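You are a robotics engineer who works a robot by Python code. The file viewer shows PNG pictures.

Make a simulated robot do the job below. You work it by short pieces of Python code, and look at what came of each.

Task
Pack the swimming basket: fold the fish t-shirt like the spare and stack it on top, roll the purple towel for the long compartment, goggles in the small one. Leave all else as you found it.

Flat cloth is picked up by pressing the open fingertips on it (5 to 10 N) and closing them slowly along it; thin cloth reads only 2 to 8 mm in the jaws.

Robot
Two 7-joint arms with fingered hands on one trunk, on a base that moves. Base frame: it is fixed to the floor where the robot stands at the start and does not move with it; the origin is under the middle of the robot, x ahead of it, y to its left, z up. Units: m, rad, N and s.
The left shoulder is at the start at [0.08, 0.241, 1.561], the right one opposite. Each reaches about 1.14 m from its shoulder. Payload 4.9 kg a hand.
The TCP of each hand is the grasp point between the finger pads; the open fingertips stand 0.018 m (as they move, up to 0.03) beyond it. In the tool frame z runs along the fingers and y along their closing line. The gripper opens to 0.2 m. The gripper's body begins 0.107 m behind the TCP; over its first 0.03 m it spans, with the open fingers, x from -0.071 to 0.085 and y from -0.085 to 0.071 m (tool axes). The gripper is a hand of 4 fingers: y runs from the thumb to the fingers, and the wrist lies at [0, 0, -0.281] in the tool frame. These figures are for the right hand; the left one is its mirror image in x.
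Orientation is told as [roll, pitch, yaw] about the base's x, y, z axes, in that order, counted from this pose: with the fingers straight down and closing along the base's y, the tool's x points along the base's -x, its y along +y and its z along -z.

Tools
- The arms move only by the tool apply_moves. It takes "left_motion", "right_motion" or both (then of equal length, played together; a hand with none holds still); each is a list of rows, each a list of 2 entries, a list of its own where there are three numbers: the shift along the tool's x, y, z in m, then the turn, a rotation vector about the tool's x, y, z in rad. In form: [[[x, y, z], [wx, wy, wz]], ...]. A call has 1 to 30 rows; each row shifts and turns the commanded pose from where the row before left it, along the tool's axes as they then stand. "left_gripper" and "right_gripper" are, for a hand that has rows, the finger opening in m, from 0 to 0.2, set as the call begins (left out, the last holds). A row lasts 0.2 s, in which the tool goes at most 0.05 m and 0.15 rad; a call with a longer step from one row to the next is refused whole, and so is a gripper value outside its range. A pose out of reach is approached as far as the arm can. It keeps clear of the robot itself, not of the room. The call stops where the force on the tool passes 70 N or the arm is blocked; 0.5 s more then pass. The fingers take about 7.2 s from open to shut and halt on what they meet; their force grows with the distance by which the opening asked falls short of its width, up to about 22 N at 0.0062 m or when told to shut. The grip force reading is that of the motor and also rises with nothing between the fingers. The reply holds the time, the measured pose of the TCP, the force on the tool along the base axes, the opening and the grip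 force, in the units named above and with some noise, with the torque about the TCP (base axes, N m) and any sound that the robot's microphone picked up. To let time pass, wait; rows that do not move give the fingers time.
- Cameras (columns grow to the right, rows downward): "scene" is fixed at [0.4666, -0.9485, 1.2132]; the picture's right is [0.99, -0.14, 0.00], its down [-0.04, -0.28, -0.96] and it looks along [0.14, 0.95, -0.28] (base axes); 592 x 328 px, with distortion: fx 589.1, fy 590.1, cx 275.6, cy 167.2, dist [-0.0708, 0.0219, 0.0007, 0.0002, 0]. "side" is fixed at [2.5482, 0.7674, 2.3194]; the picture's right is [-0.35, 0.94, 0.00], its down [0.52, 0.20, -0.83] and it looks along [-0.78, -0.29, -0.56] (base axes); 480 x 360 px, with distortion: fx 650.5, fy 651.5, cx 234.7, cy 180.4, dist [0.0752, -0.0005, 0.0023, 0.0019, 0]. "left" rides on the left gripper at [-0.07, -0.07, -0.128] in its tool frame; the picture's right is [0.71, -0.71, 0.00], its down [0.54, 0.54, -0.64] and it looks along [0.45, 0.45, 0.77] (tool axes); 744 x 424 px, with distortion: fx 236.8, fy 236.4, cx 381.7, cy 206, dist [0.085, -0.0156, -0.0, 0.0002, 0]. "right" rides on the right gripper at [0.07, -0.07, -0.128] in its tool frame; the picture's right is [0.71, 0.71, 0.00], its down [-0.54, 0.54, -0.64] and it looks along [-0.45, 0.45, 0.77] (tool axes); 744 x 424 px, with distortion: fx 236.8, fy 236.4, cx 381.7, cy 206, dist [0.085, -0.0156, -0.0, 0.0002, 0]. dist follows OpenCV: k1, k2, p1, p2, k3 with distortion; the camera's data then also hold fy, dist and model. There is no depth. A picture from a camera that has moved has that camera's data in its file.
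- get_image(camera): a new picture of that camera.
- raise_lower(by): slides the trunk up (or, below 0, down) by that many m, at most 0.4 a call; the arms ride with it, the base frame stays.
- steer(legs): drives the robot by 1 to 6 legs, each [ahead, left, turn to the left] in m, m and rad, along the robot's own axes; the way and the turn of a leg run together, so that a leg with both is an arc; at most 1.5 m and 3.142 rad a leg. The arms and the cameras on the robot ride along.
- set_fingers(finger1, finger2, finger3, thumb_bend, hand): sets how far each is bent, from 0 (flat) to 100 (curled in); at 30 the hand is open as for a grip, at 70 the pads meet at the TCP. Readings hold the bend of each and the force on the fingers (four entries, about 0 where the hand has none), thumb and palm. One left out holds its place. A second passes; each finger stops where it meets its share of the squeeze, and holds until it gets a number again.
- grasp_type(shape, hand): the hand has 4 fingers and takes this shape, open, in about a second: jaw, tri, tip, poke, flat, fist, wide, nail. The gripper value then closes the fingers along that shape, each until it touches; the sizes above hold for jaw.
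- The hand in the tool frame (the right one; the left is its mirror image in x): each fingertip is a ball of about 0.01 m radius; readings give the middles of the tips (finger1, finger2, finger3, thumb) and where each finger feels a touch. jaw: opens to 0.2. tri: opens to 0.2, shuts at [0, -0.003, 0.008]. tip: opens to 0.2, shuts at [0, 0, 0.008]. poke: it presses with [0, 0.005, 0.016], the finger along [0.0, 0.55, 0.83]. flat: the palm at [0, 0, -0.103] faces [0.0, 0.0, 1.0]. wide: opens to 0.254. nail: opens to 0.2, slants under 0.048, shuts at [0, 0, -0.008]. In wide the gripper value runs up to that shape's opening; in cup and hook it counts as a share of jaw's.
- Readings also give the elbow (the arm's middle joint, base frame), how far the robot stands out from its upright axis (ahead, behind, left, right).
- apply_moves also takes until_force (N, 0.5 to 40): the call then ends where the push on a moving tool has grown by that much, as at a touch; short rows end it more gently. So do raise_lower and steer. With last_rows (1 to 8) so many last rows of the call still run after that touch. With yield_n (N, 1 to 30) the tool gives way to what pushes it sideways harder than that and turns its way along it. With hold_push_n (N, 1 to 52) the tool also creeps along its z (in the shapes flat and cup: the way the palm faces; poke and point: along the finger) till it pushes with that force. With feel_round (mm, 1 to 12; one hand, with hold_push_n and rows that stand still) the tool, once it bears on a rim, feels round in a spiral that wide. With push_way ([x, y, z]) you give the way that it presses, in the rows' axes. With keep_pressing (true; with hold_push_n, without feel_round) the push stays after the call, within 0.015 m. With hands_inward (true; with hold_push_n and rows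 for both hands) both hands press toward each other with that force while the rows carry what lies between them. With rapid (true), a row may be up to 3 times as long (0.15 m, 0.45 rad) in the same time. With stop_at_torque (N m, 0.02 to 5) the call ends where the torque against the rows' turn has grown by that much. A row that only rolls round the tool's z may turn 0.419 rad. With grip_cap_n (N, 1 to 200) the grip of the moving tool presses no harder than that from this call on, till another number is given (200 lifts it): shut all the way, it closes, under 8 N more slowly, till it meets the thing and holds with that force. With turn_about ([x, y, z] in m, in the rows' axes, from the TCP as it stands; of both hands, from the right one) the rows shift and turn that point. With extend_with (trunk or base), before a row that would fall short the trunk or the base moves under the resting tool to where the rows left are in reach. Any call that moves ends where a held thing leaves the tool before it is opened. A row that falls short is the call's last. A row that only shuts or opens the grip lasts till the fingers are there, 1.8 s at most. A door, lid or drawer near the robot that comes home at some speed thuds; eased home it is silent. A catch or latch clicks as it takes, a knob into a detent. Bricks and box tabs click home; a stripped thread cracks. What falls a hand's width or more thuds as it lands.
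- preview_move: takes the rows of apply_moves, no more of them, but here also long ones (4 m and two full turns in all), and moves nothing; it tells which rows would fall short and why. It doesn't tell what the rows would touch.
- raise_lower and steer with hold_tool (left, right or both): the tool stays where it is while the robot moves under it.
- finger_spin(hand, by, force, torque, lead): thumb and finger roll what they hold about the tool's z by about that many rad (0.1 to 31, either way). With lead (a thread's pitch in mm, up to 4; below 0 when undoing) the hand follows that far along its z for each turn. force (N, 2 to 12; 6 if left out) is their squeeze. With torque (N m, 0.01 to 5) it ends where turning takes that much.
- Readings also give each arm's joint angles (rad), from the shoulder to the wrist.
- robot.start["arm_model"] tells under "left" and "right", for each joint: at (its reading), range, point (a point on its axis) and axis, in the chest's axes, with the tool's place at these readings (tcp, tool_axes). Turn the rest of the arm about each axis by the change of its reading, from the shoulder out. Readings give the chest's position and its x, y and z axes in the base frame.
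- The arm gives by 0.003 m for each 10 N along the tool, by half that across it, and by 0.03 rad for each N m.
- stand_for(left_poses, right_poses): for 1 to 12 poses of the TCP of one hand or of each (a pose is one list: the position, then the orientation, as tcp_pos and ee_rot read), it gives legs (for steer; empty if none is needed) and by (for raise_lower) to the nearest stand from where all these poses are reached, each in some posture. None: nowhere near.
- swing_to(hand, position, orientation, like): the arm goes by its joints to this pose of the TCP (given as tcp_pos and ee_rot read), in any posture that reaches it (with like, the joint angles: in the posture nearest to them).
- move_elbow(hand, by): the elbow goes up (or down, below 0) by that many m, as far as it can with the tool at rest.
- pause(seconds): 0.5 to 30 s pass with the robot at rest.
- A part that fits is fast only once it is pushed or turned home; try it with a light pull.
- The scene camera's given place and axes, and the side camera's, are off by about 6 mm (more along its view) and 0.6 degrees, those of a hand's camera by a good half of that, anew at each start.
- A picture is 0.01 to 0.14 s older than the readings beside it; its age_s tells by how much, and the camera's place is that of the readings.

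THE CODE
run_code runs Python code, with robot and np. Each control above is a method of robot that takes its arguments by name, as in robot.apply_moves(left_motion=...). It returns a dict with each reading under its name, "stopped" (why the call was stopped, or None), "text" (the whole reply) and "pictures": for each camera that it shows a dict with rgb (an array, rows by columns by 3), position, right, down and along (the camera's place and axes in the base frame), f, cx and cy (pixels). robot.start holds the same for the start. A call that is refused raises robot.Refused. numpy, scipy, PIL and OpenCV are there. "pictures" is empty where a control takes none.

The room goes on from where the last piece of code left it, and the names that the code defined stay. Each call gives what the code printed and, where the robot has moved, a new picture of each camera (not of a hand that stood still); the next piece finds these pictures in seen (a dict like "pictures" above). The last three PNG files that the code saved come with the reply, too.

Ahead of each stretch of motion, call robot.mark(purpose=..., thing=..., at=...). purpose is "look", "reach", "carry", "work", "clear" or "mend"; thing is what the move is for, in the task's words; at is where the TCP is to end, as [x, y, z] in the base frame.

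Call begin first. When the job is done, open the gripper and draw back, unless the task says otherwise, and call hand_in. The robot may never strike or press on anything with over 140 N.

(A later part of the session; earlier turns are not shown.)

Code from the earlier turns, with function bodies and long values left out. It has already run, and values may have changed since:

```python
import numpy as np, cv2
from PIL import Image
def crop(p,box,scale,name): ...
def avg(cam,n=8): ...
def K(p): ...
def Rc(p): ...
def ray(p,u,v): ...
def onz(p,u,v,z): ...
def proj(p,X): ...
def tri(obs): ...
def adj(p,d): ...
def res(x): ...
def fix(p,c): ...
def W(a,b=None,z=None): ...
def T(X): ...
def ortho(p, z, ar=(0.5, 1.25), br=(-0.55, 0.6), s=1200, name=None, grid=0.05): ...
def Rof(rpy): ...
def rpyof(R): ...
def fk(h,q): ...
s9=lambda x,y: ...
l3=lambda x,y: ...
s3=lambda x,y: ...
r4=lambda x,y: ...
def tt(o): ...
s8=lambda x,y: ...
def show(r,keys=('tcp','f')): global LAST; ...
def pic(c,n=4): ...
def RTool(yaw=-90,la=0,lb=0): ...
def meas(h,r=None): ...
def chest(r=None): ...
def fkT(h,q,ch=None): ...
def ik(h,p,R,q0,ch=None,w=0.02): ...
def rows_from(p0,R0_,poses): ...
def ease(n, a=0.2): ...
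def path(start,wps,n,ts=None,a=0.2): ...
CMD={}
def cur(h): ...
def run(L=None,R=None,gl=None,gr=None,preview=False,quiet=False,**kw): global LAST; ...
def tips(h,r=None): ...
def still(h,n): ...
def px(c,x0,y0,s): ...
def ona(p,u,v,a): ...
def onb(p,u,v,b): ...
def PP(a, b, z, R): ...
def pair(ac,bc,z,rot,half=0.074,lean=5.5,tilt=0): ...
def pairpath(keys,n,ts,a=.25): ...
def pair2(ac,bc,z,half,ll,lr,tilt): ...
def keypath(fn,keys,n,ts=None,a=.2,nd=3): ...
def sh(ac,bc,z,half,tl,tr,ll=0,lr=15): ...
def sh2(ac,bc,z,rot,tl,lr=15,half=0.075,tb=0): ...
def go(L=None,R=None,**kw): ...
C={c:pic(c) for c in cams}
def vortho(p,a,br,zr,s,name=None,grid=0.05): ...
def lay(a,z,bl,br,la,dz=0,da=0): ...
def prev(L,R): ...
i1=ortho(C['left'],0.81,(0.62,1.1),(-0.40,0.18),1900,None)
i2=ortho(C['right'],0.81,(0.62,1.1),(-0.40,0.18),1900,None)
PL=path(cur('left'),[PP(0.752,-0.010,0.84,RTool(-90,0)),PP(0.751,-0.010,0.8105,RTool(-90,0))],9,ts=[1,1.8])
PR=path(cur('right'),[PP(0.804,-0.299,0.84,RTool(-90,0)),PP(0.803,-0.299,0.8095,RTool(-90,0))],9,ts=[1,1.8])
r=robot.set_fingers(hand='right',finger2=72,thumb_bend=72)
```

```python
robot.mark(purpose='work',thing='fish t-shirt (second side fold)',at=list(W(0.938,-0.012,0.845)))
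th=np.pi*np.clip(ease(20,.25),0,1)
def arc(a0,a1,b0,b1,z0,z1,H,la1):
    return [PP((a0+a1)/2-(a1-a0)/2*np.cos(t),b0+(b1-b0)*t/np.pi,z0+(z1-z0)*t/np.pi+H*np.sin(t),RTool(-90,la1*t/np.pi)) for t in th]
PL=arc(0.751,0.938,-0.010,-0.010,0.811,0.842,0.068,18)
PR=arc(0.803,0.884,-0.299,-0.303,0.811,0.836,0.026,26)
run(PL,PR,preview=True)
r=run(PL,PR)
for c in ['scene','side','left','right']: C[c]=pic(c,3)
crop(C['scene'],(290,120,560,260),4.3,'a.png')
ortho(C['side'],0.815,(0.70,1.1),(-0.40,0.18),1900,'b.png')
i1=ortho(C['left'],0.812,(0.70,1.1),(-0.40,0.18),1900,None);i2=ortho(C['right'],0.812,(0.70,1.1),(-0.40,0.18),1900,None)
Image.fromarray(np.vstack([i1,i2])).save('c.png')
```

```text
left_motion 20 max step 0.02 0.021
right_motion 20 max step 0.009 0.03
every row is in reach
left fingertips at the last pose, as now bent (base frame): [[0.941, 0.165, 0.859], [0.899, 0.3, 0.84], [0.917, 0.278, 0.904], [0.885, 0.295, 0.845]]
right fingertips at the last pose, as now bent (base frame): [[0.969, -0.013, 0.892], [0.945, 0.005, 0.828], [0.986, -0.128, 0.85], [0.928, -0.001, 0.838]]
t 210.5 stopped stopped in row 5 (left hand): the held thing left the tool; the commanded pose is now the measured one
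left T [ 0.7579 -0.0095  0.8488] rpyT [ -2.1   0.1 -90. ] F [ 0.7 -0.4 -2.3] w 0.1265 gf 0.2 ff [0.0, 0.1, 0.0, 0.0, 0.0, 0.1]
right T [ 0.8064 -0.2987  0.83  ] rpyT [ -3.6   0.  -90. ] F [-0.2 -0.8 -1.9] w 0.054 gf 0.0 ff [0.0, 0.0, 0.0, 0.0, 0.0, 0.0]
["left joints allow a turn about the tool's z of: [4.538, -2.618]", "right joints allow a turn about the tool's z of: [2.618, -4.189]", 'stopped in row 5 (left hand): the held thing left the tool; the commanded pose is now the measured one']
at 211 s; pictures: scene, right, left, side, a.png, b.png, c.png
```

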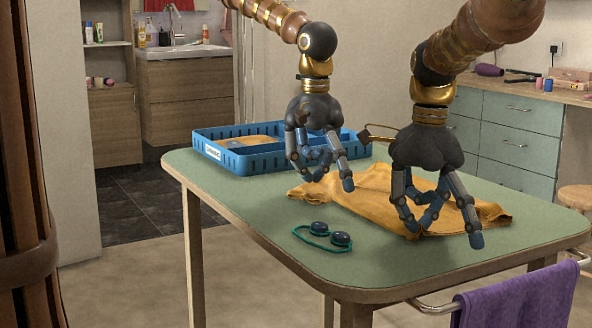

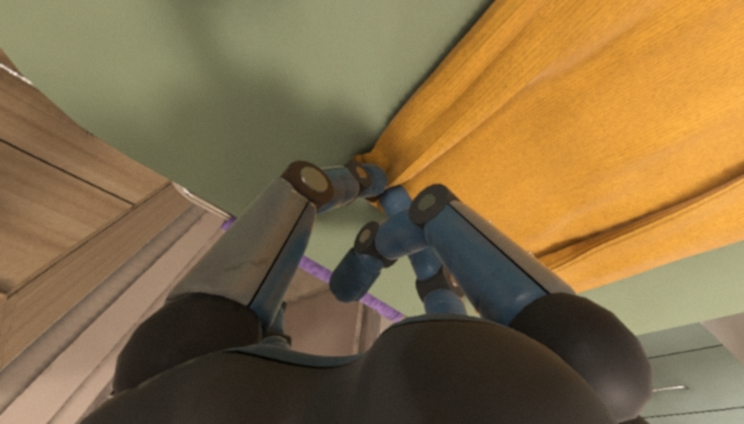

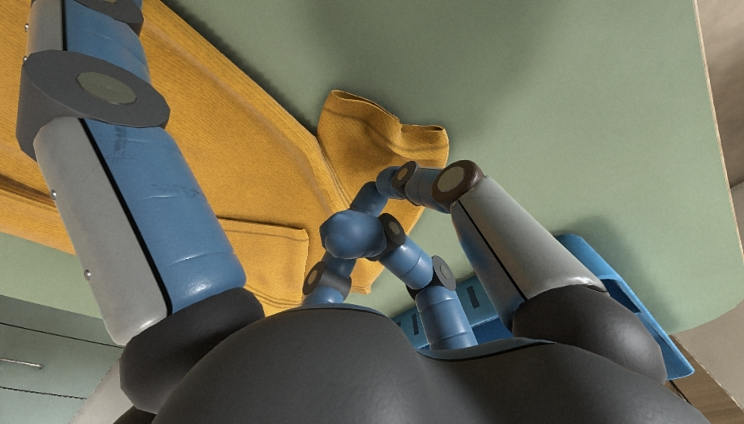

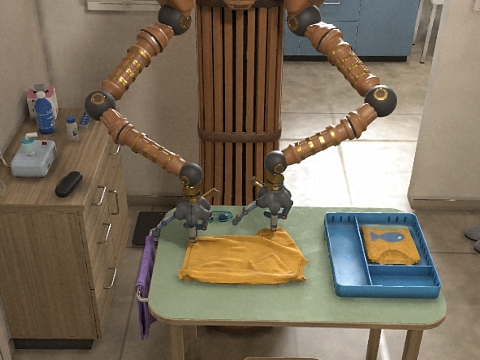

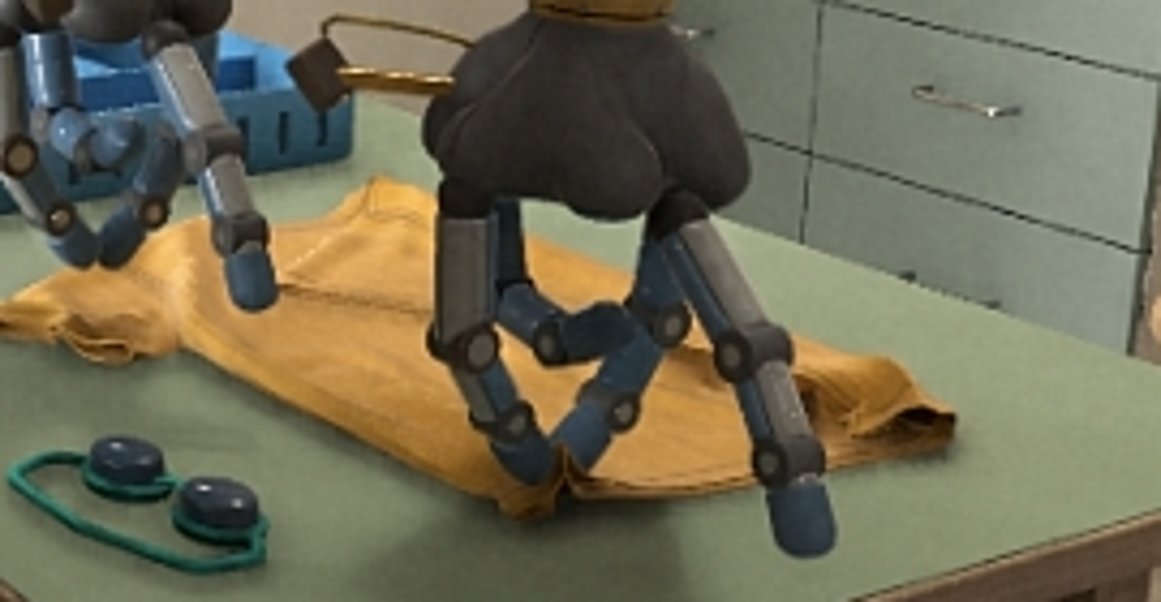

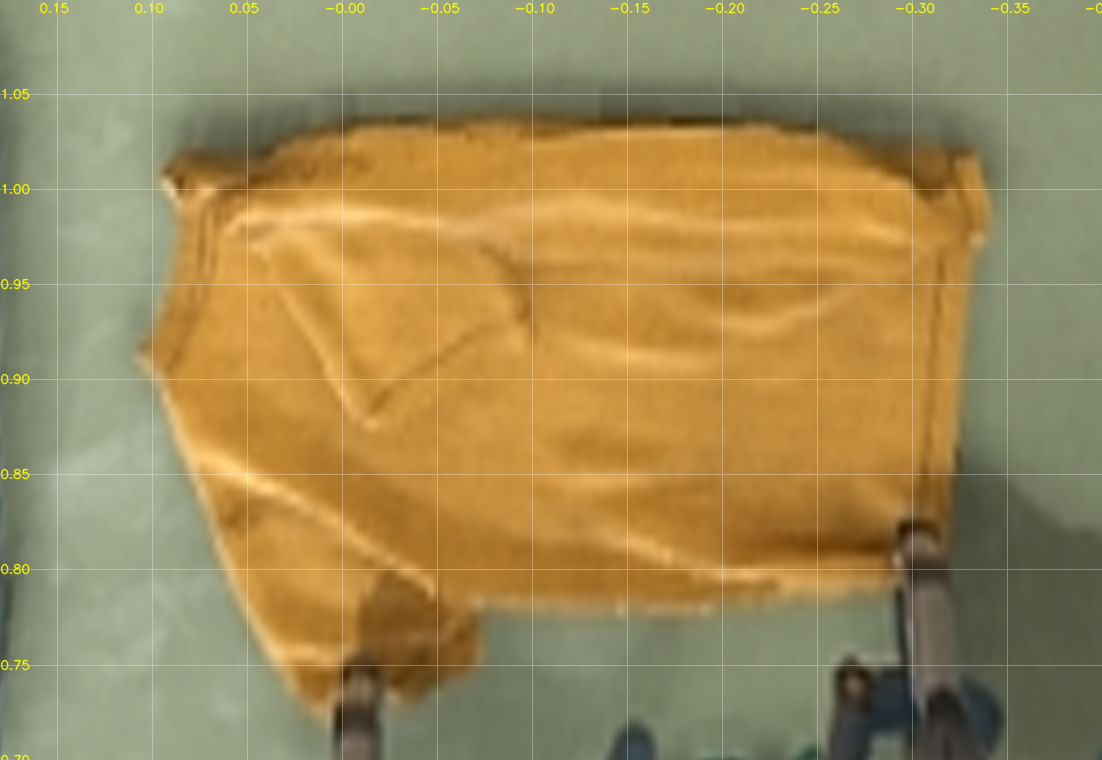

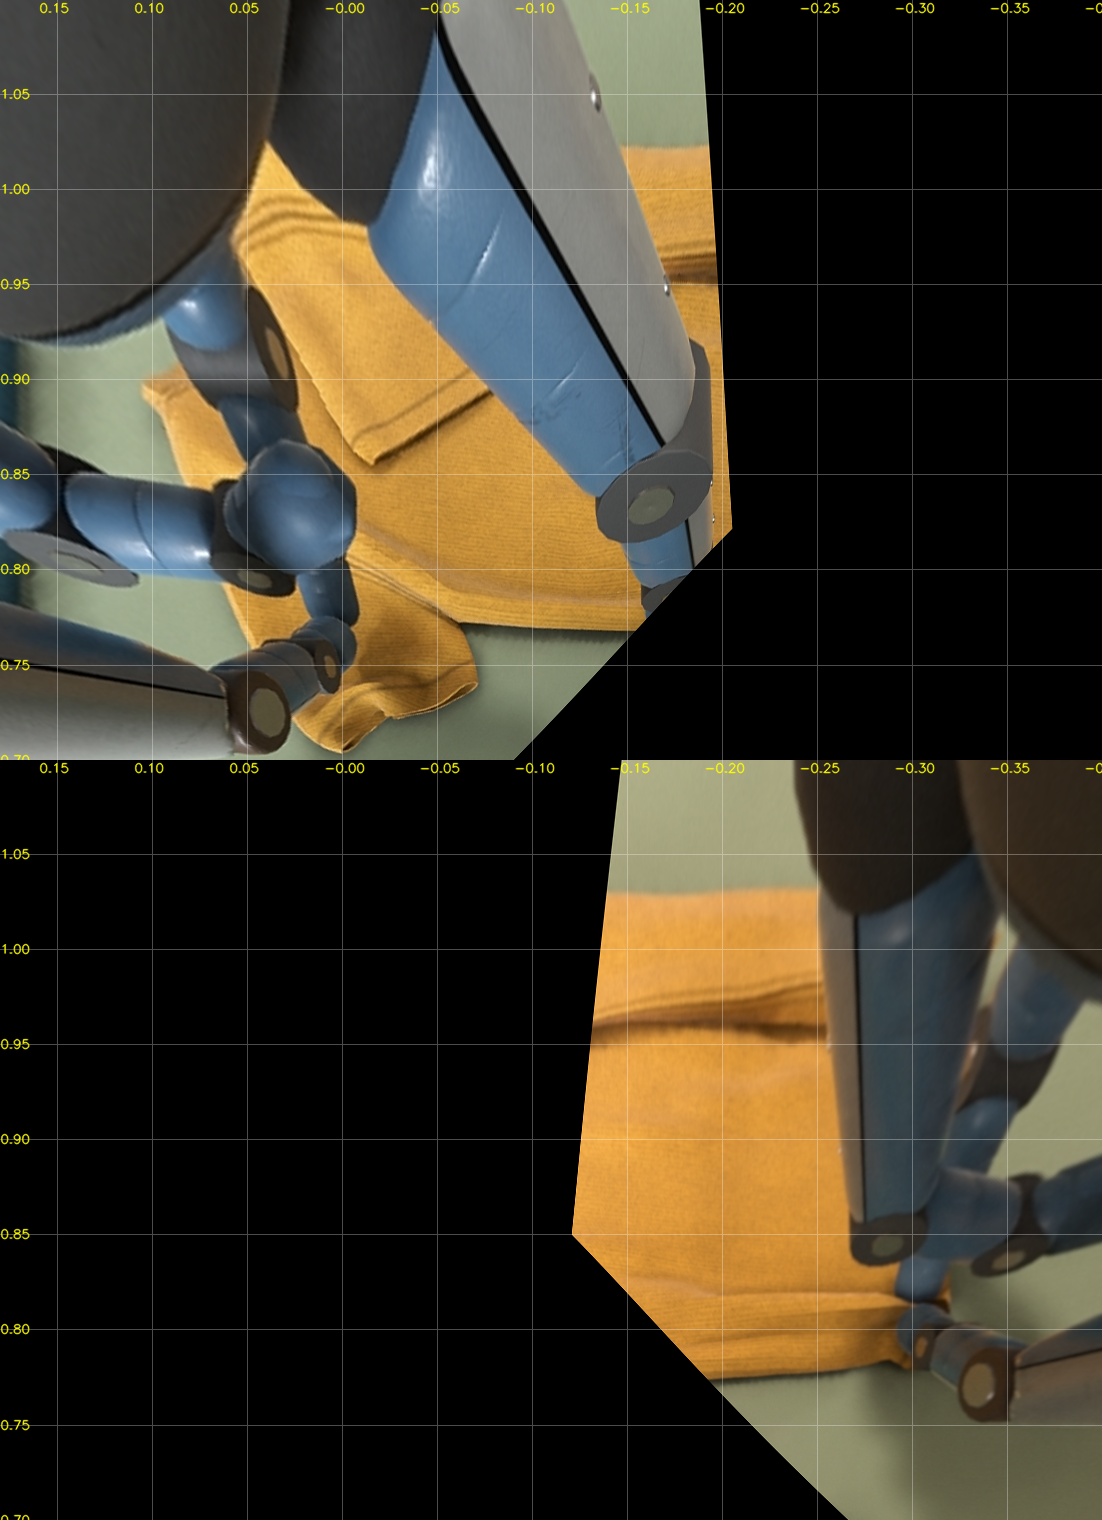

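```python
robot.mark(purpose='mend',thing='fish t-shirt (near sleeve)',at=list(W(0.751,-0.005,0.817)))
r=robot.set_fingers(hand='left',finger2=61,thumb_bend=61);show(r)
CMD.pop('left',None)
r=go(path(cur('left'),[PP(0.752,-0.005,0.8075,RTool(-90,0))],6),None);print(tips('left')[[1,3]])
C['left']=pic('left',2);crop(C['left'],(250,50,550,300),3.5,'a.png')
```

```text
t 212.5 stopped None
left T [ 0.758  -0.0089  0.848 ] rpyT [ -2.1   0.1 -90. ] F [ 0.8 -0.4 -2.1] w 0.1303 gf 0.1 ff [0.0, 0.1, 0.0, 0.0, 0.0, 0.0]
right T [ 0.8061 -0.2985  0.83  ] rpyT [ -3.6   0.  -90. ] F [-0.4 -0.8 -1.9] w 0.054 gf 0.0 ff [0.0, 0.0, 0.0, 0.1, 0.0, 0.1]
t 214.1 stopped None
left T [ 0.7527 -0.0055  0.8199] rpyT [ -0.2  -0.  -90.1] F [ 0.9 -0.1 13.7] w 0.1303 gf 0.0 ff [0.1, 0.0, 0.0, 0.0, 0.0, 0.0]
right T [ 0.8057 -0.2989  0.8303] rpyT [ -3.5   0.  -90. ] F [-0.3 -0.9 -1.9] w 0.054 gf 0.1 ff [0.0, 0.0, 0.1, 0.0, 0.0, 0.0]
["left joints allow a turn about the tool's z of: [4.538, -2.618]"]
[[ 0.7843 -0.0053  0.813 ]
 [ 0.721  -0.0054  0.8124]]
at 214 s; pictures: scene, left, side, a.png
```

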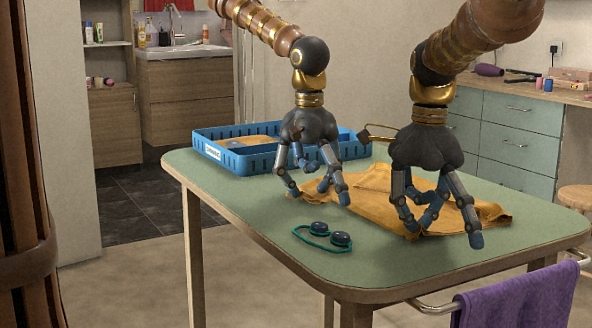

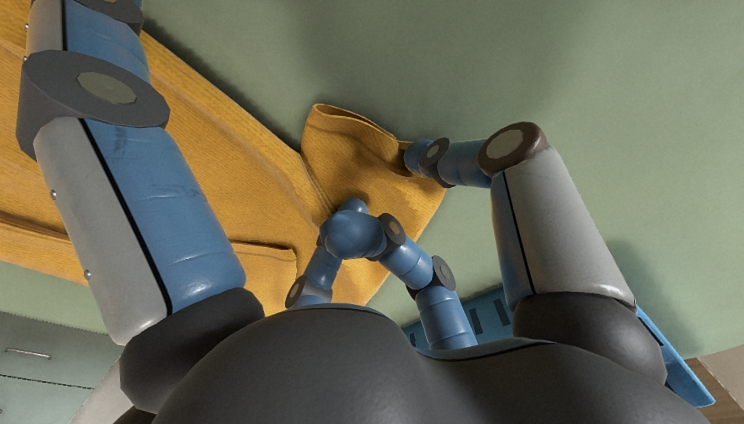

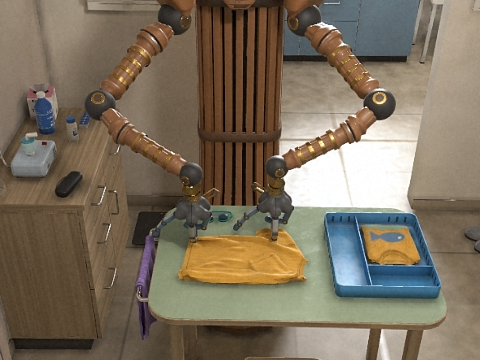

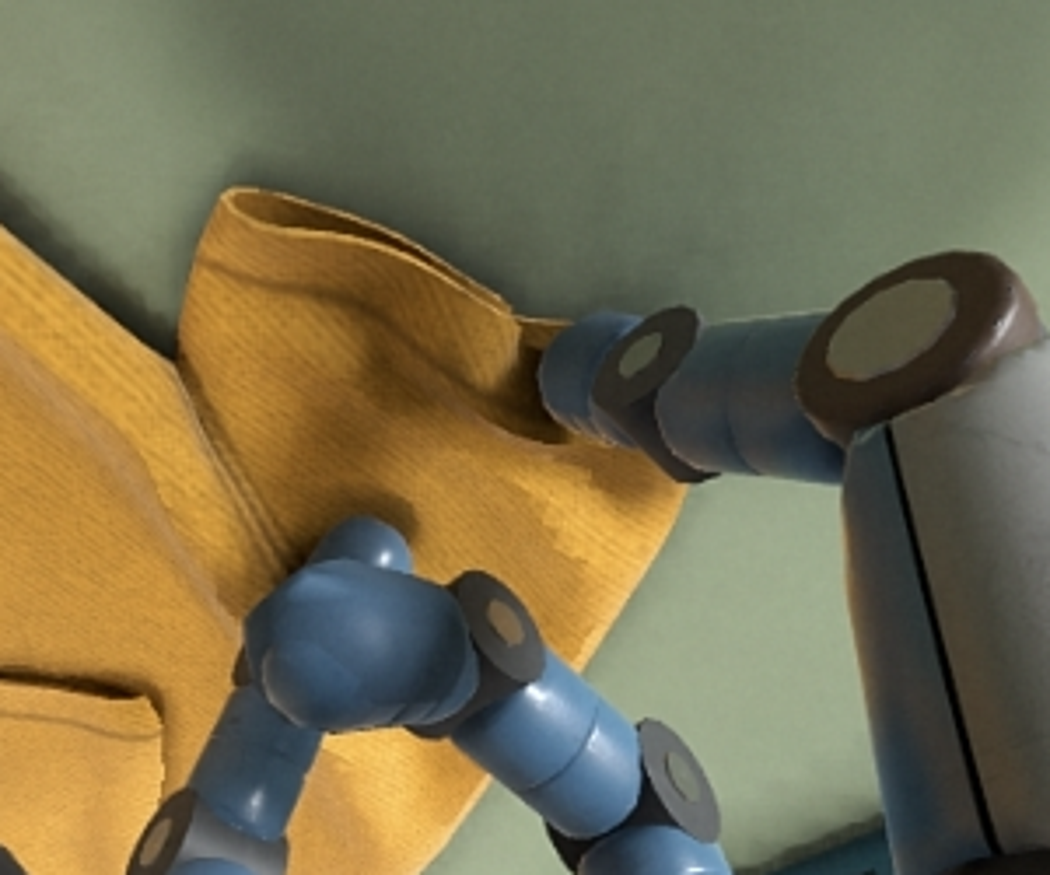

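```python
r=robot.set_fingers(hand='left',finger2=72,thumb_bend=72);show(r);print(r['left_bend'],tips('left')[[1,3]])
for c in ['scene','left']: C[c]=pic(c,3)
crop(C['left'],(250,50,550,300),3.5,'a.png');crop(C['scene'],(275,160,355,220),12,'b.png')
```

```text
t 215.3 stopped None
left T [ 0.7547 -0.005   0.8195] rpyT [  0.2   0.  -90.1] F [ 2.7 -1.7 10.1] w 0.1265 gf 0.0 ff [0.1, 0.0, 0.0, 0.0, 0.0, 0.1]
right T [ 0.8062 -0.2987  0.8299] rpyT [ -3.6   0.  -90. ] F [-0.3 -0.9 -1.9] w 0.054 gf 0.0 ff [0.0, 0.0, 0.1, 0.0, 0.0, 0.0]
[0.0, 69.0, 100.0, 71.0] [[ 0.7693 -0.0054  0.8128]
 [ 0.7479 -0.0055  0.8134]]
at 216 s; pictures: scene, left, side, a.png, b.png
```

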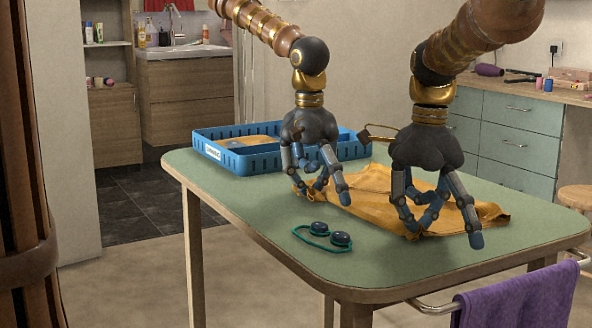

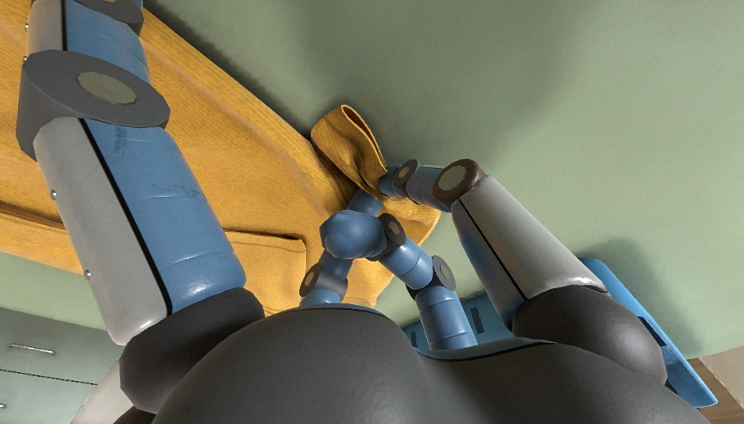

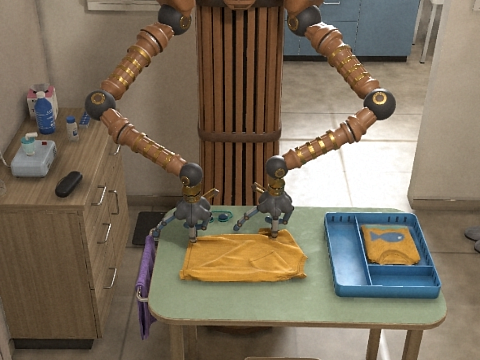

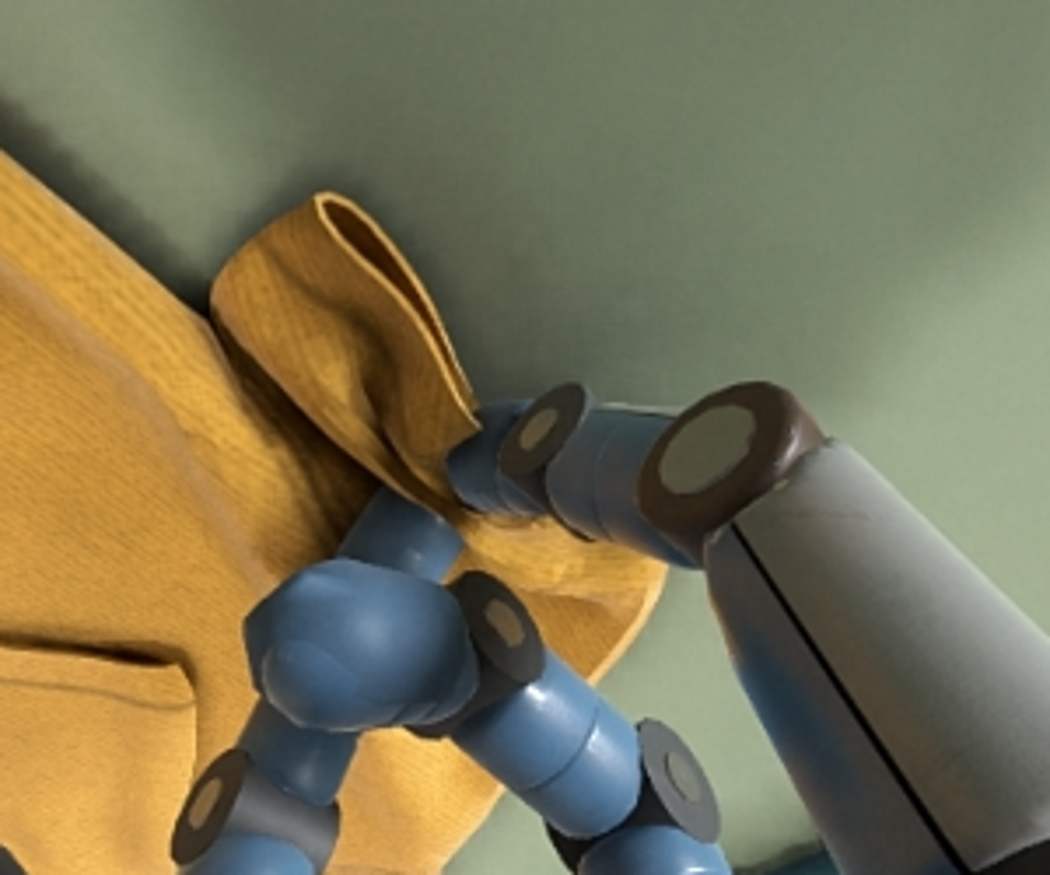

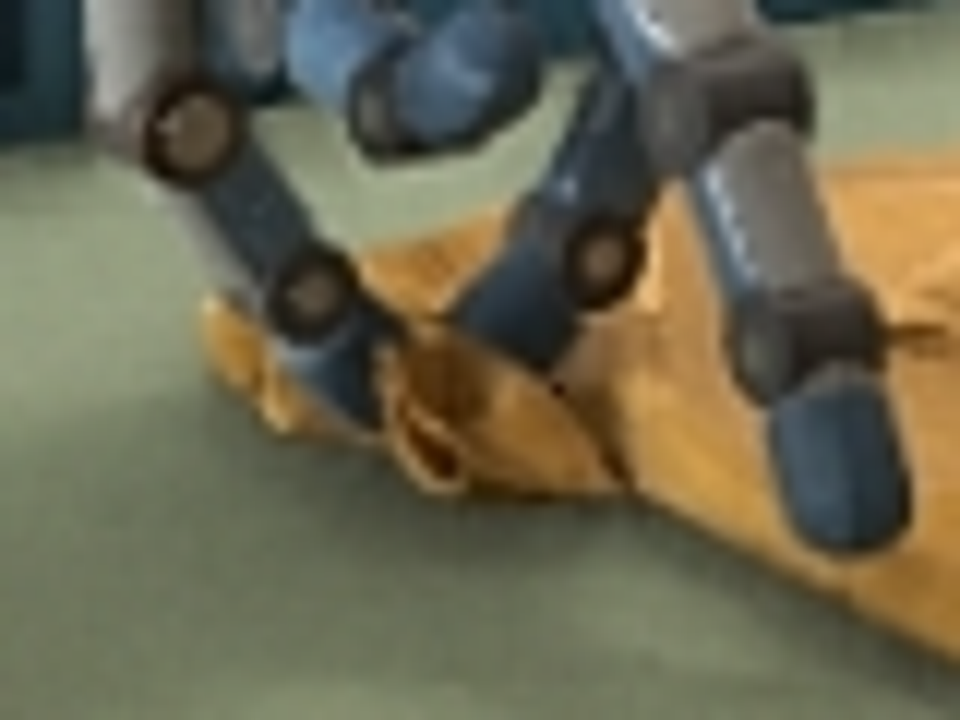

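```python
robot.mark(purpose='work',thing='fish t-shirt (second side fold)',at=list(W(0.93,-0.008,0.848)))
CMD.pop('left',None);CMD.pop('right',None)
PL=arc(0.755,0.928,-0.005,-0.008,0.812,0.843,0.064,18)
PR=[PP(0.8435-0.0385*np.cos(t),-0.299-0.004*t/np.pi,0.822+0.014*t/np.pi+0.020*np.sin(t),RTool(-90,3.5+22.5*t/np.pi)) for t in th]
r=run(PL,PR)
for c in ['scene','side','left','right']: C[c]=pic(c,3)
crop(C['scene'],(290,120,560,260),4.3,'a.png')
ortho(C['side'],0.81,(0.70,1.1),(-0.40,0.18),1900,'b.png')
i1=ortho(C['left'],0.81,(0.70,1.1),(-0.40,0.18),1900,None);i2=ortho(C['right'],0.81,(0.70,1.1),(-0.40,0.18),1900,None)
Image.fromarray(np.vstack([i1,i2])).save('c.png')
```

```text
t 220.3 stopped None
left T [ 0.9288 -0.0078  0.8463] rpyT [-17.9   0.1 -90. ] F [0.2 0.3 3.1] w 0.1269 gf 0.0 ff [0.0, 0.0, 0.0, 0.0, 0.0, 0.0]
right T [ 0.886  -0.303   0.8435] rpyT [-25.9  -0.2 -90.1] F [-0.5  0.4  3. ] w 0.054 gf 0.1 ff [0.0, 0.0, 0.1, 0.0, 0.1, 0.0]
["left joints allow a turn about the tool's z of: [3.491, -2.443]", "right joints allow a turn about the tool's z of: [2.443, -3.491]"]
at 220 s; pictures: scene, right, left, side, a.png, b.png, c.png
```

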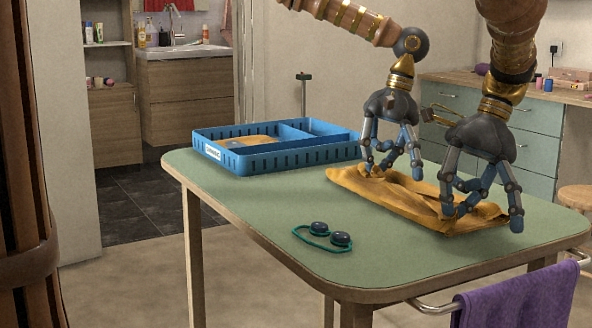

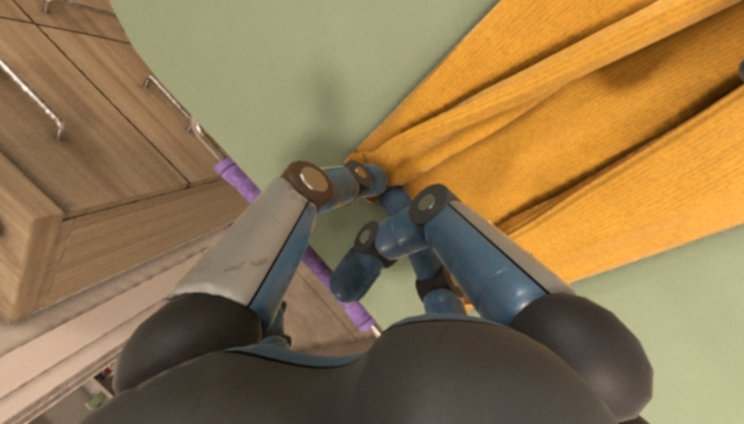

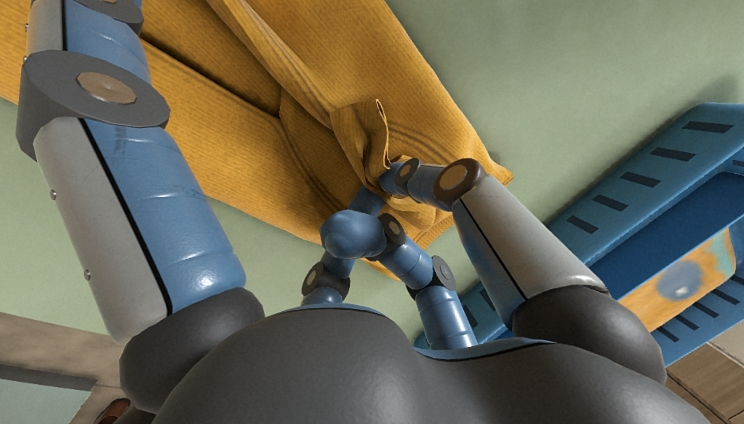

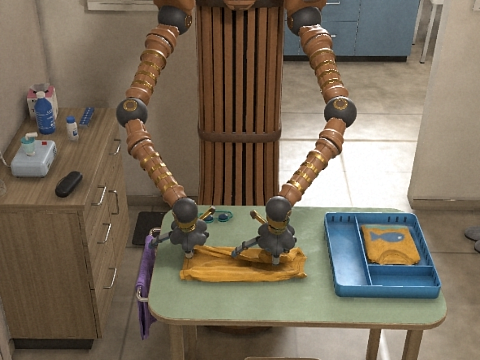

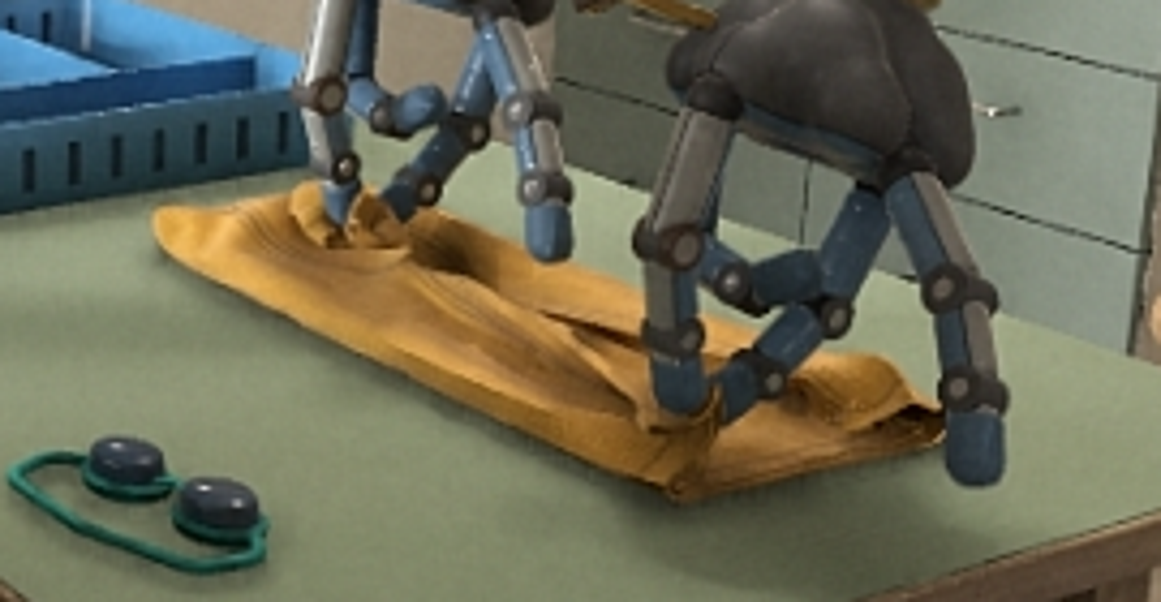

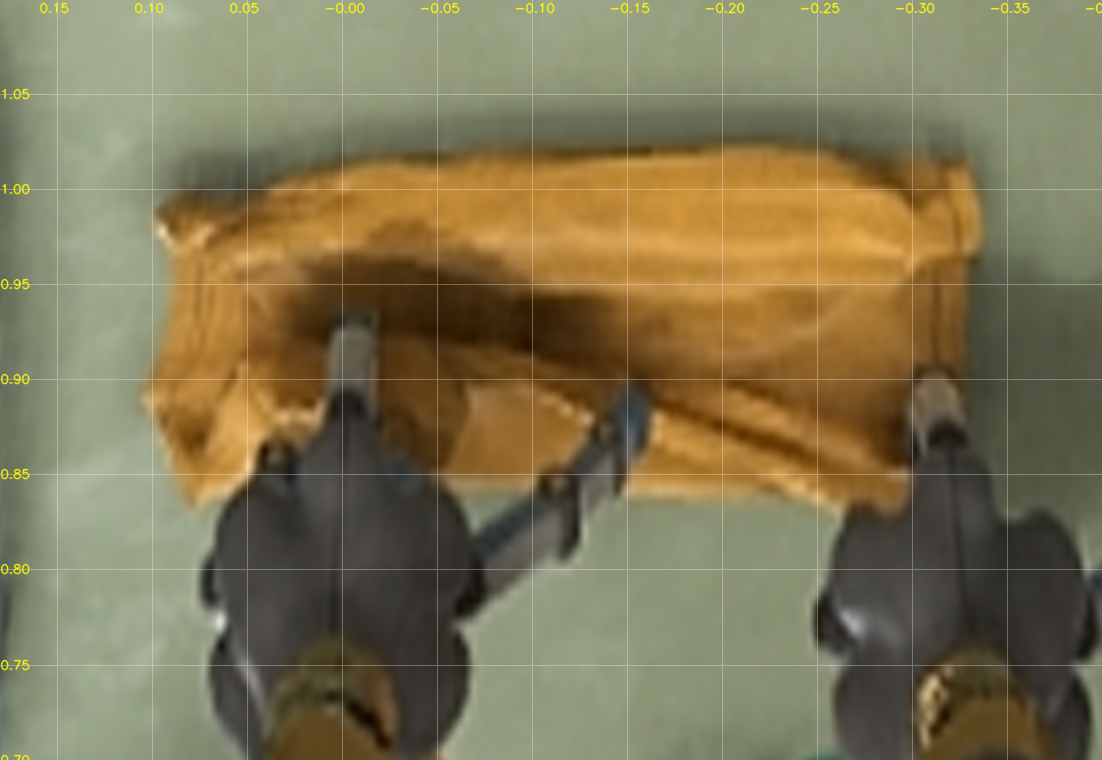

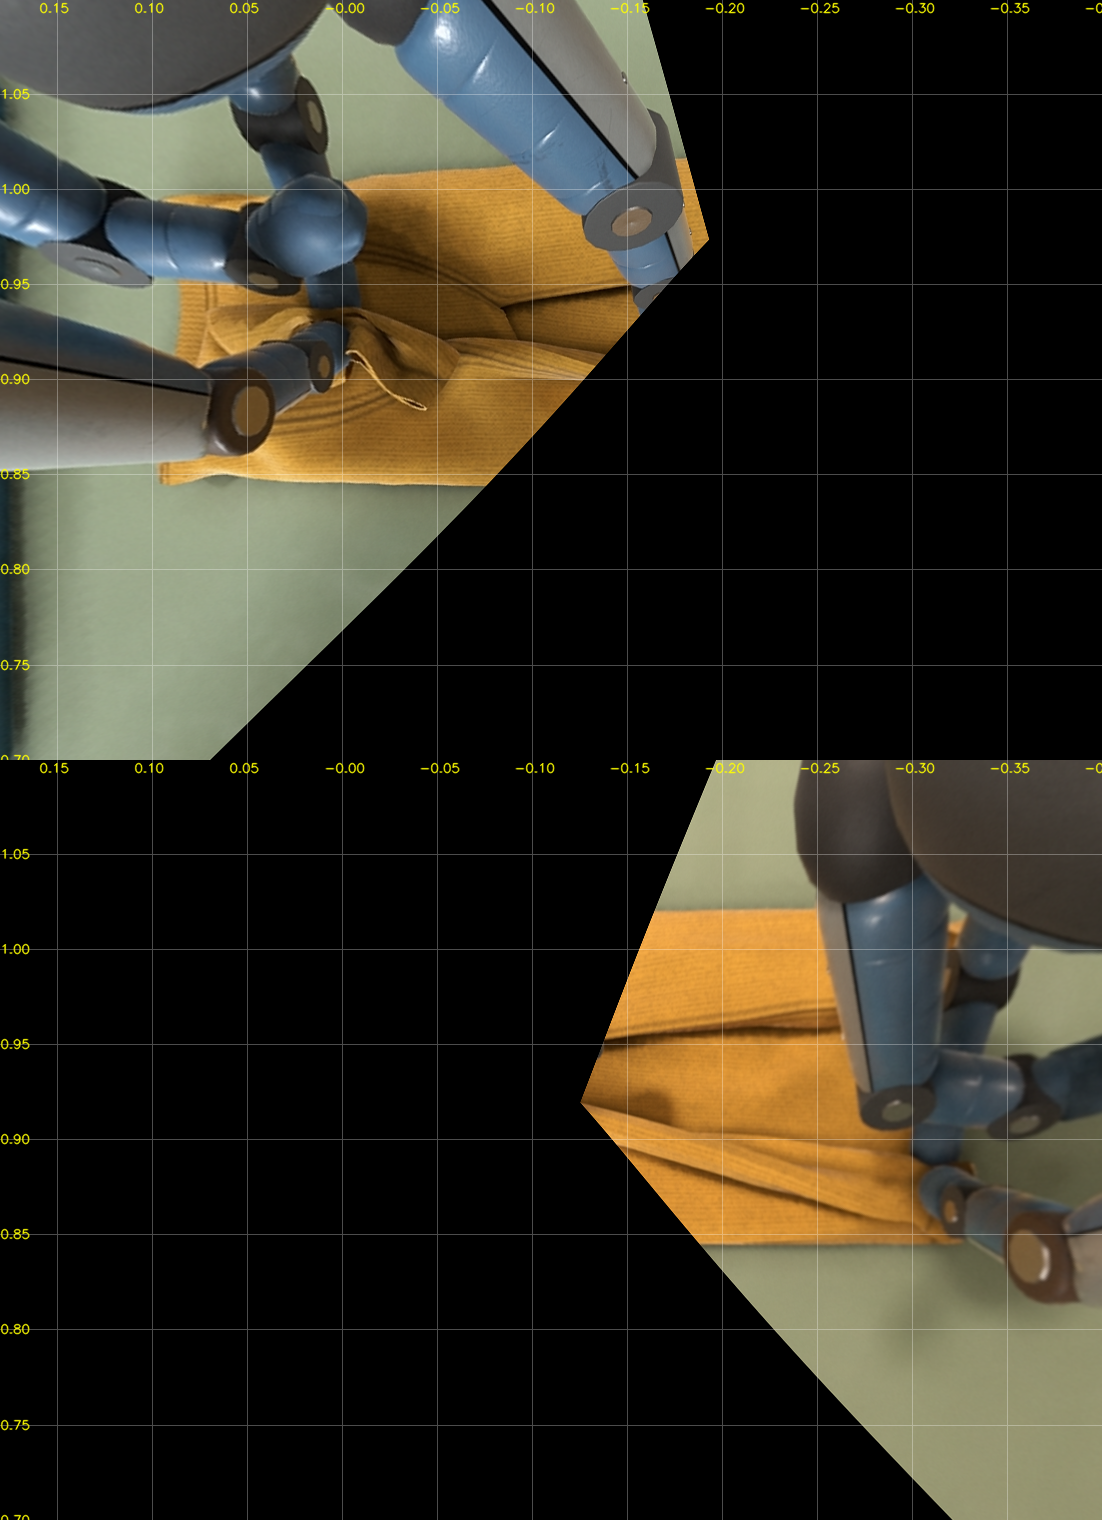

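```python
robot.mark(purpose='clear',thing='fish t-shirt',at=list(W(0.94,-0.008,0.87)))
r=robot.set_fingers(hand='left',finger2=61,thumb_bend=69)
r=robot.set_fingers(hand='right',finger2=61,thumb_bend=69);show(r);print(r['left_bend'],r['right_bend'],tips('left')[[1,3]],tips('right')[[1,3]])
for c in ['scene','side','left','right']: C[c]=pic(c,3)
crop(C['scene'],(310,140,530,250),5.3,'a.png')
crop(C['left'],(200,0,550,300),3,'b.png');crop(C['right'],(300,0,650,300),3,'c.png')
```

```text
t 222.8 stopped None
left T [ 0.9288 -0.0077  0.8463] rpyT [-17.9   0.1 -90. ] F [0.2 0.5 3. ] w 0.1265 gf 0.1 ff [0.0, 0.0, 0.0, 0.0, 0.0, 0.1]
right T [ 0.8862 -0.3034  0.8434] rpyT [-25.9  -0.2 -90.1] F [-0.4  0.   2.6] w 0.0532 gf 0.1 ff [0.1, 0.0, 0.0, 0.1, 0.1, 0.0]
[0.0, 61.0, 100.0, 69.0] [100.0, 62.0, 10.0, 70.0] [[ 0.9556 -0.0077  0.8274]
 [ 0.9192 -0.0084  0.8443]] [[ 0.909  -0.303   0.8231]
 [ 0.8753 -0.3029  0.8419]]
at 223 s; pictures: scene, side, a.png, b.png, c.png
```

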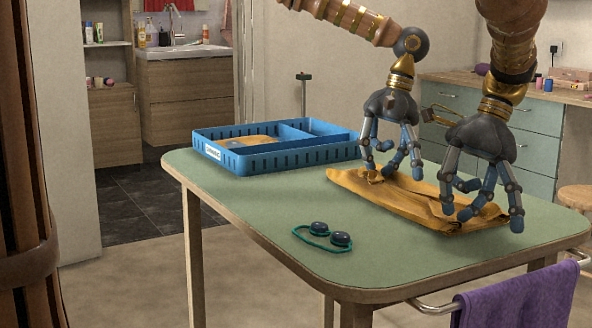

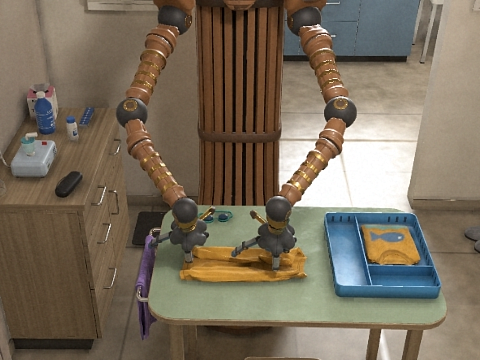

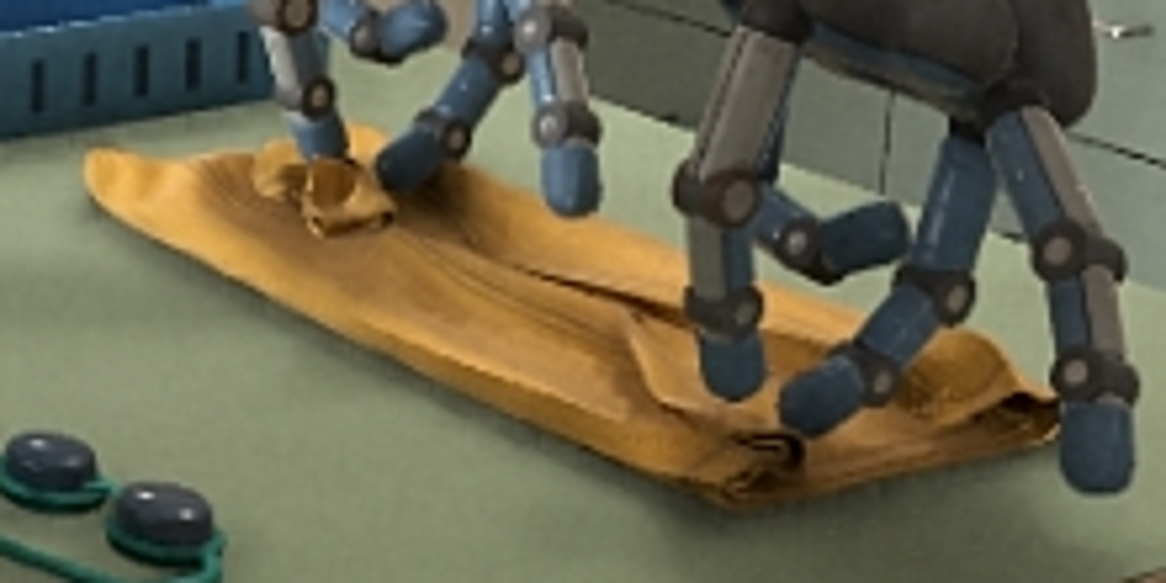

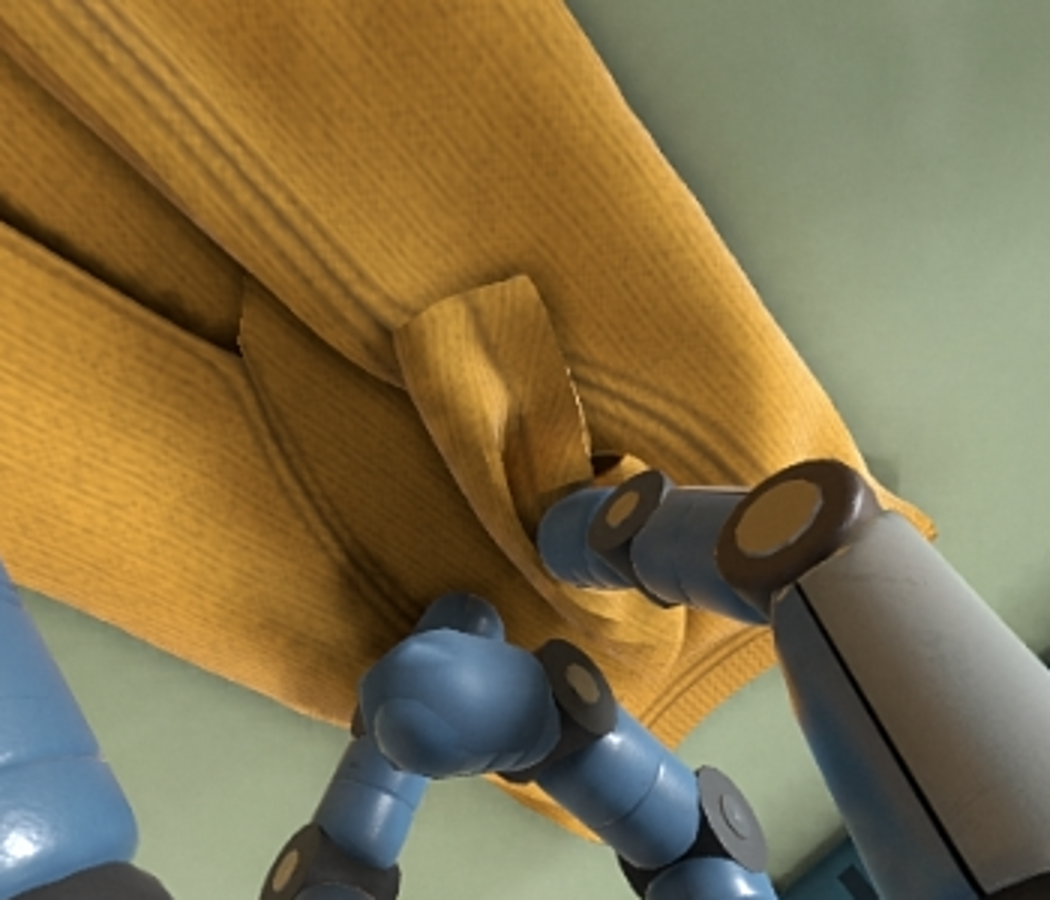

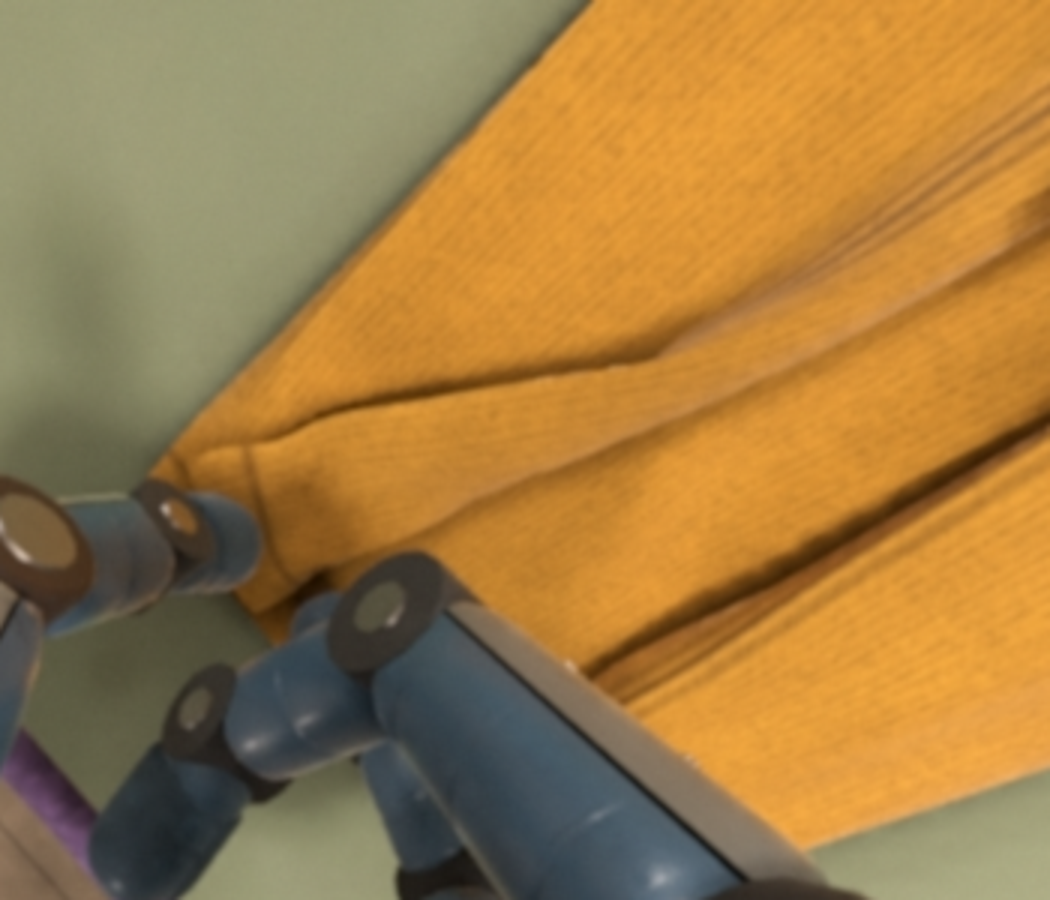

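```python
s_=px('scene',310,140,5.3); l_=px('left',200,0,3); r_=px('right',300,0,3)
print('sleeve inner corner',tt([s_(322,237),l_(525,277)]))
print('underarm',tt([s_(397,215),l_(396,330)]))
print('seam kink',tt([s_(628,312),r_(660,357)]))
print('hem crest',tt([s_(805,442),r_(258,612)]))
print('hem corner',tt([s_(728,438),r_(190,462)]))
print('near fold hem',tt([s_(725,497),r_(150,476)]))
crop(C['scene'],(345,155,405,195),16,'a.png');crop(C['scene'],(420,195,480,245),16,'b.png')
i1=ortho(C['left'],0.825,(0.82,1.02),(-0.10,0.12),4500,'c.png',0.02)
```

```text
sleeve inner corner (array([ 0.8846, -0.0505,  0.8163]), [array([-1. , -0.2]), array([-3.2,  0.4])])
underarm (array([ 0.9116, -0.0651,  0.8254]), [array([-1. , -0.1]), array([-3.5,  0.5])])
seam kink (array([ 0.9034, -0.2156,  0.8297]), [array([-1. , -0.1]), array([-0.8,  3.5])])
hem crest (array([ 0.8957, -0.319 ,  0.8147]), [array([ 0., -0.]), array([ 0. , -0.2])])
hem corner (array([ 0.859 , -0.3095,  0.8193]), [array([-3.9,  0.3]), array([-0.2,  9. ])])
near fold hem (array([ 0.8493, -0.3251,  0.8054]), [array([-1.9,  0.1]), array([0. , 3.9])])
at 223 s; pictures: a.png, b.png, c.png
```

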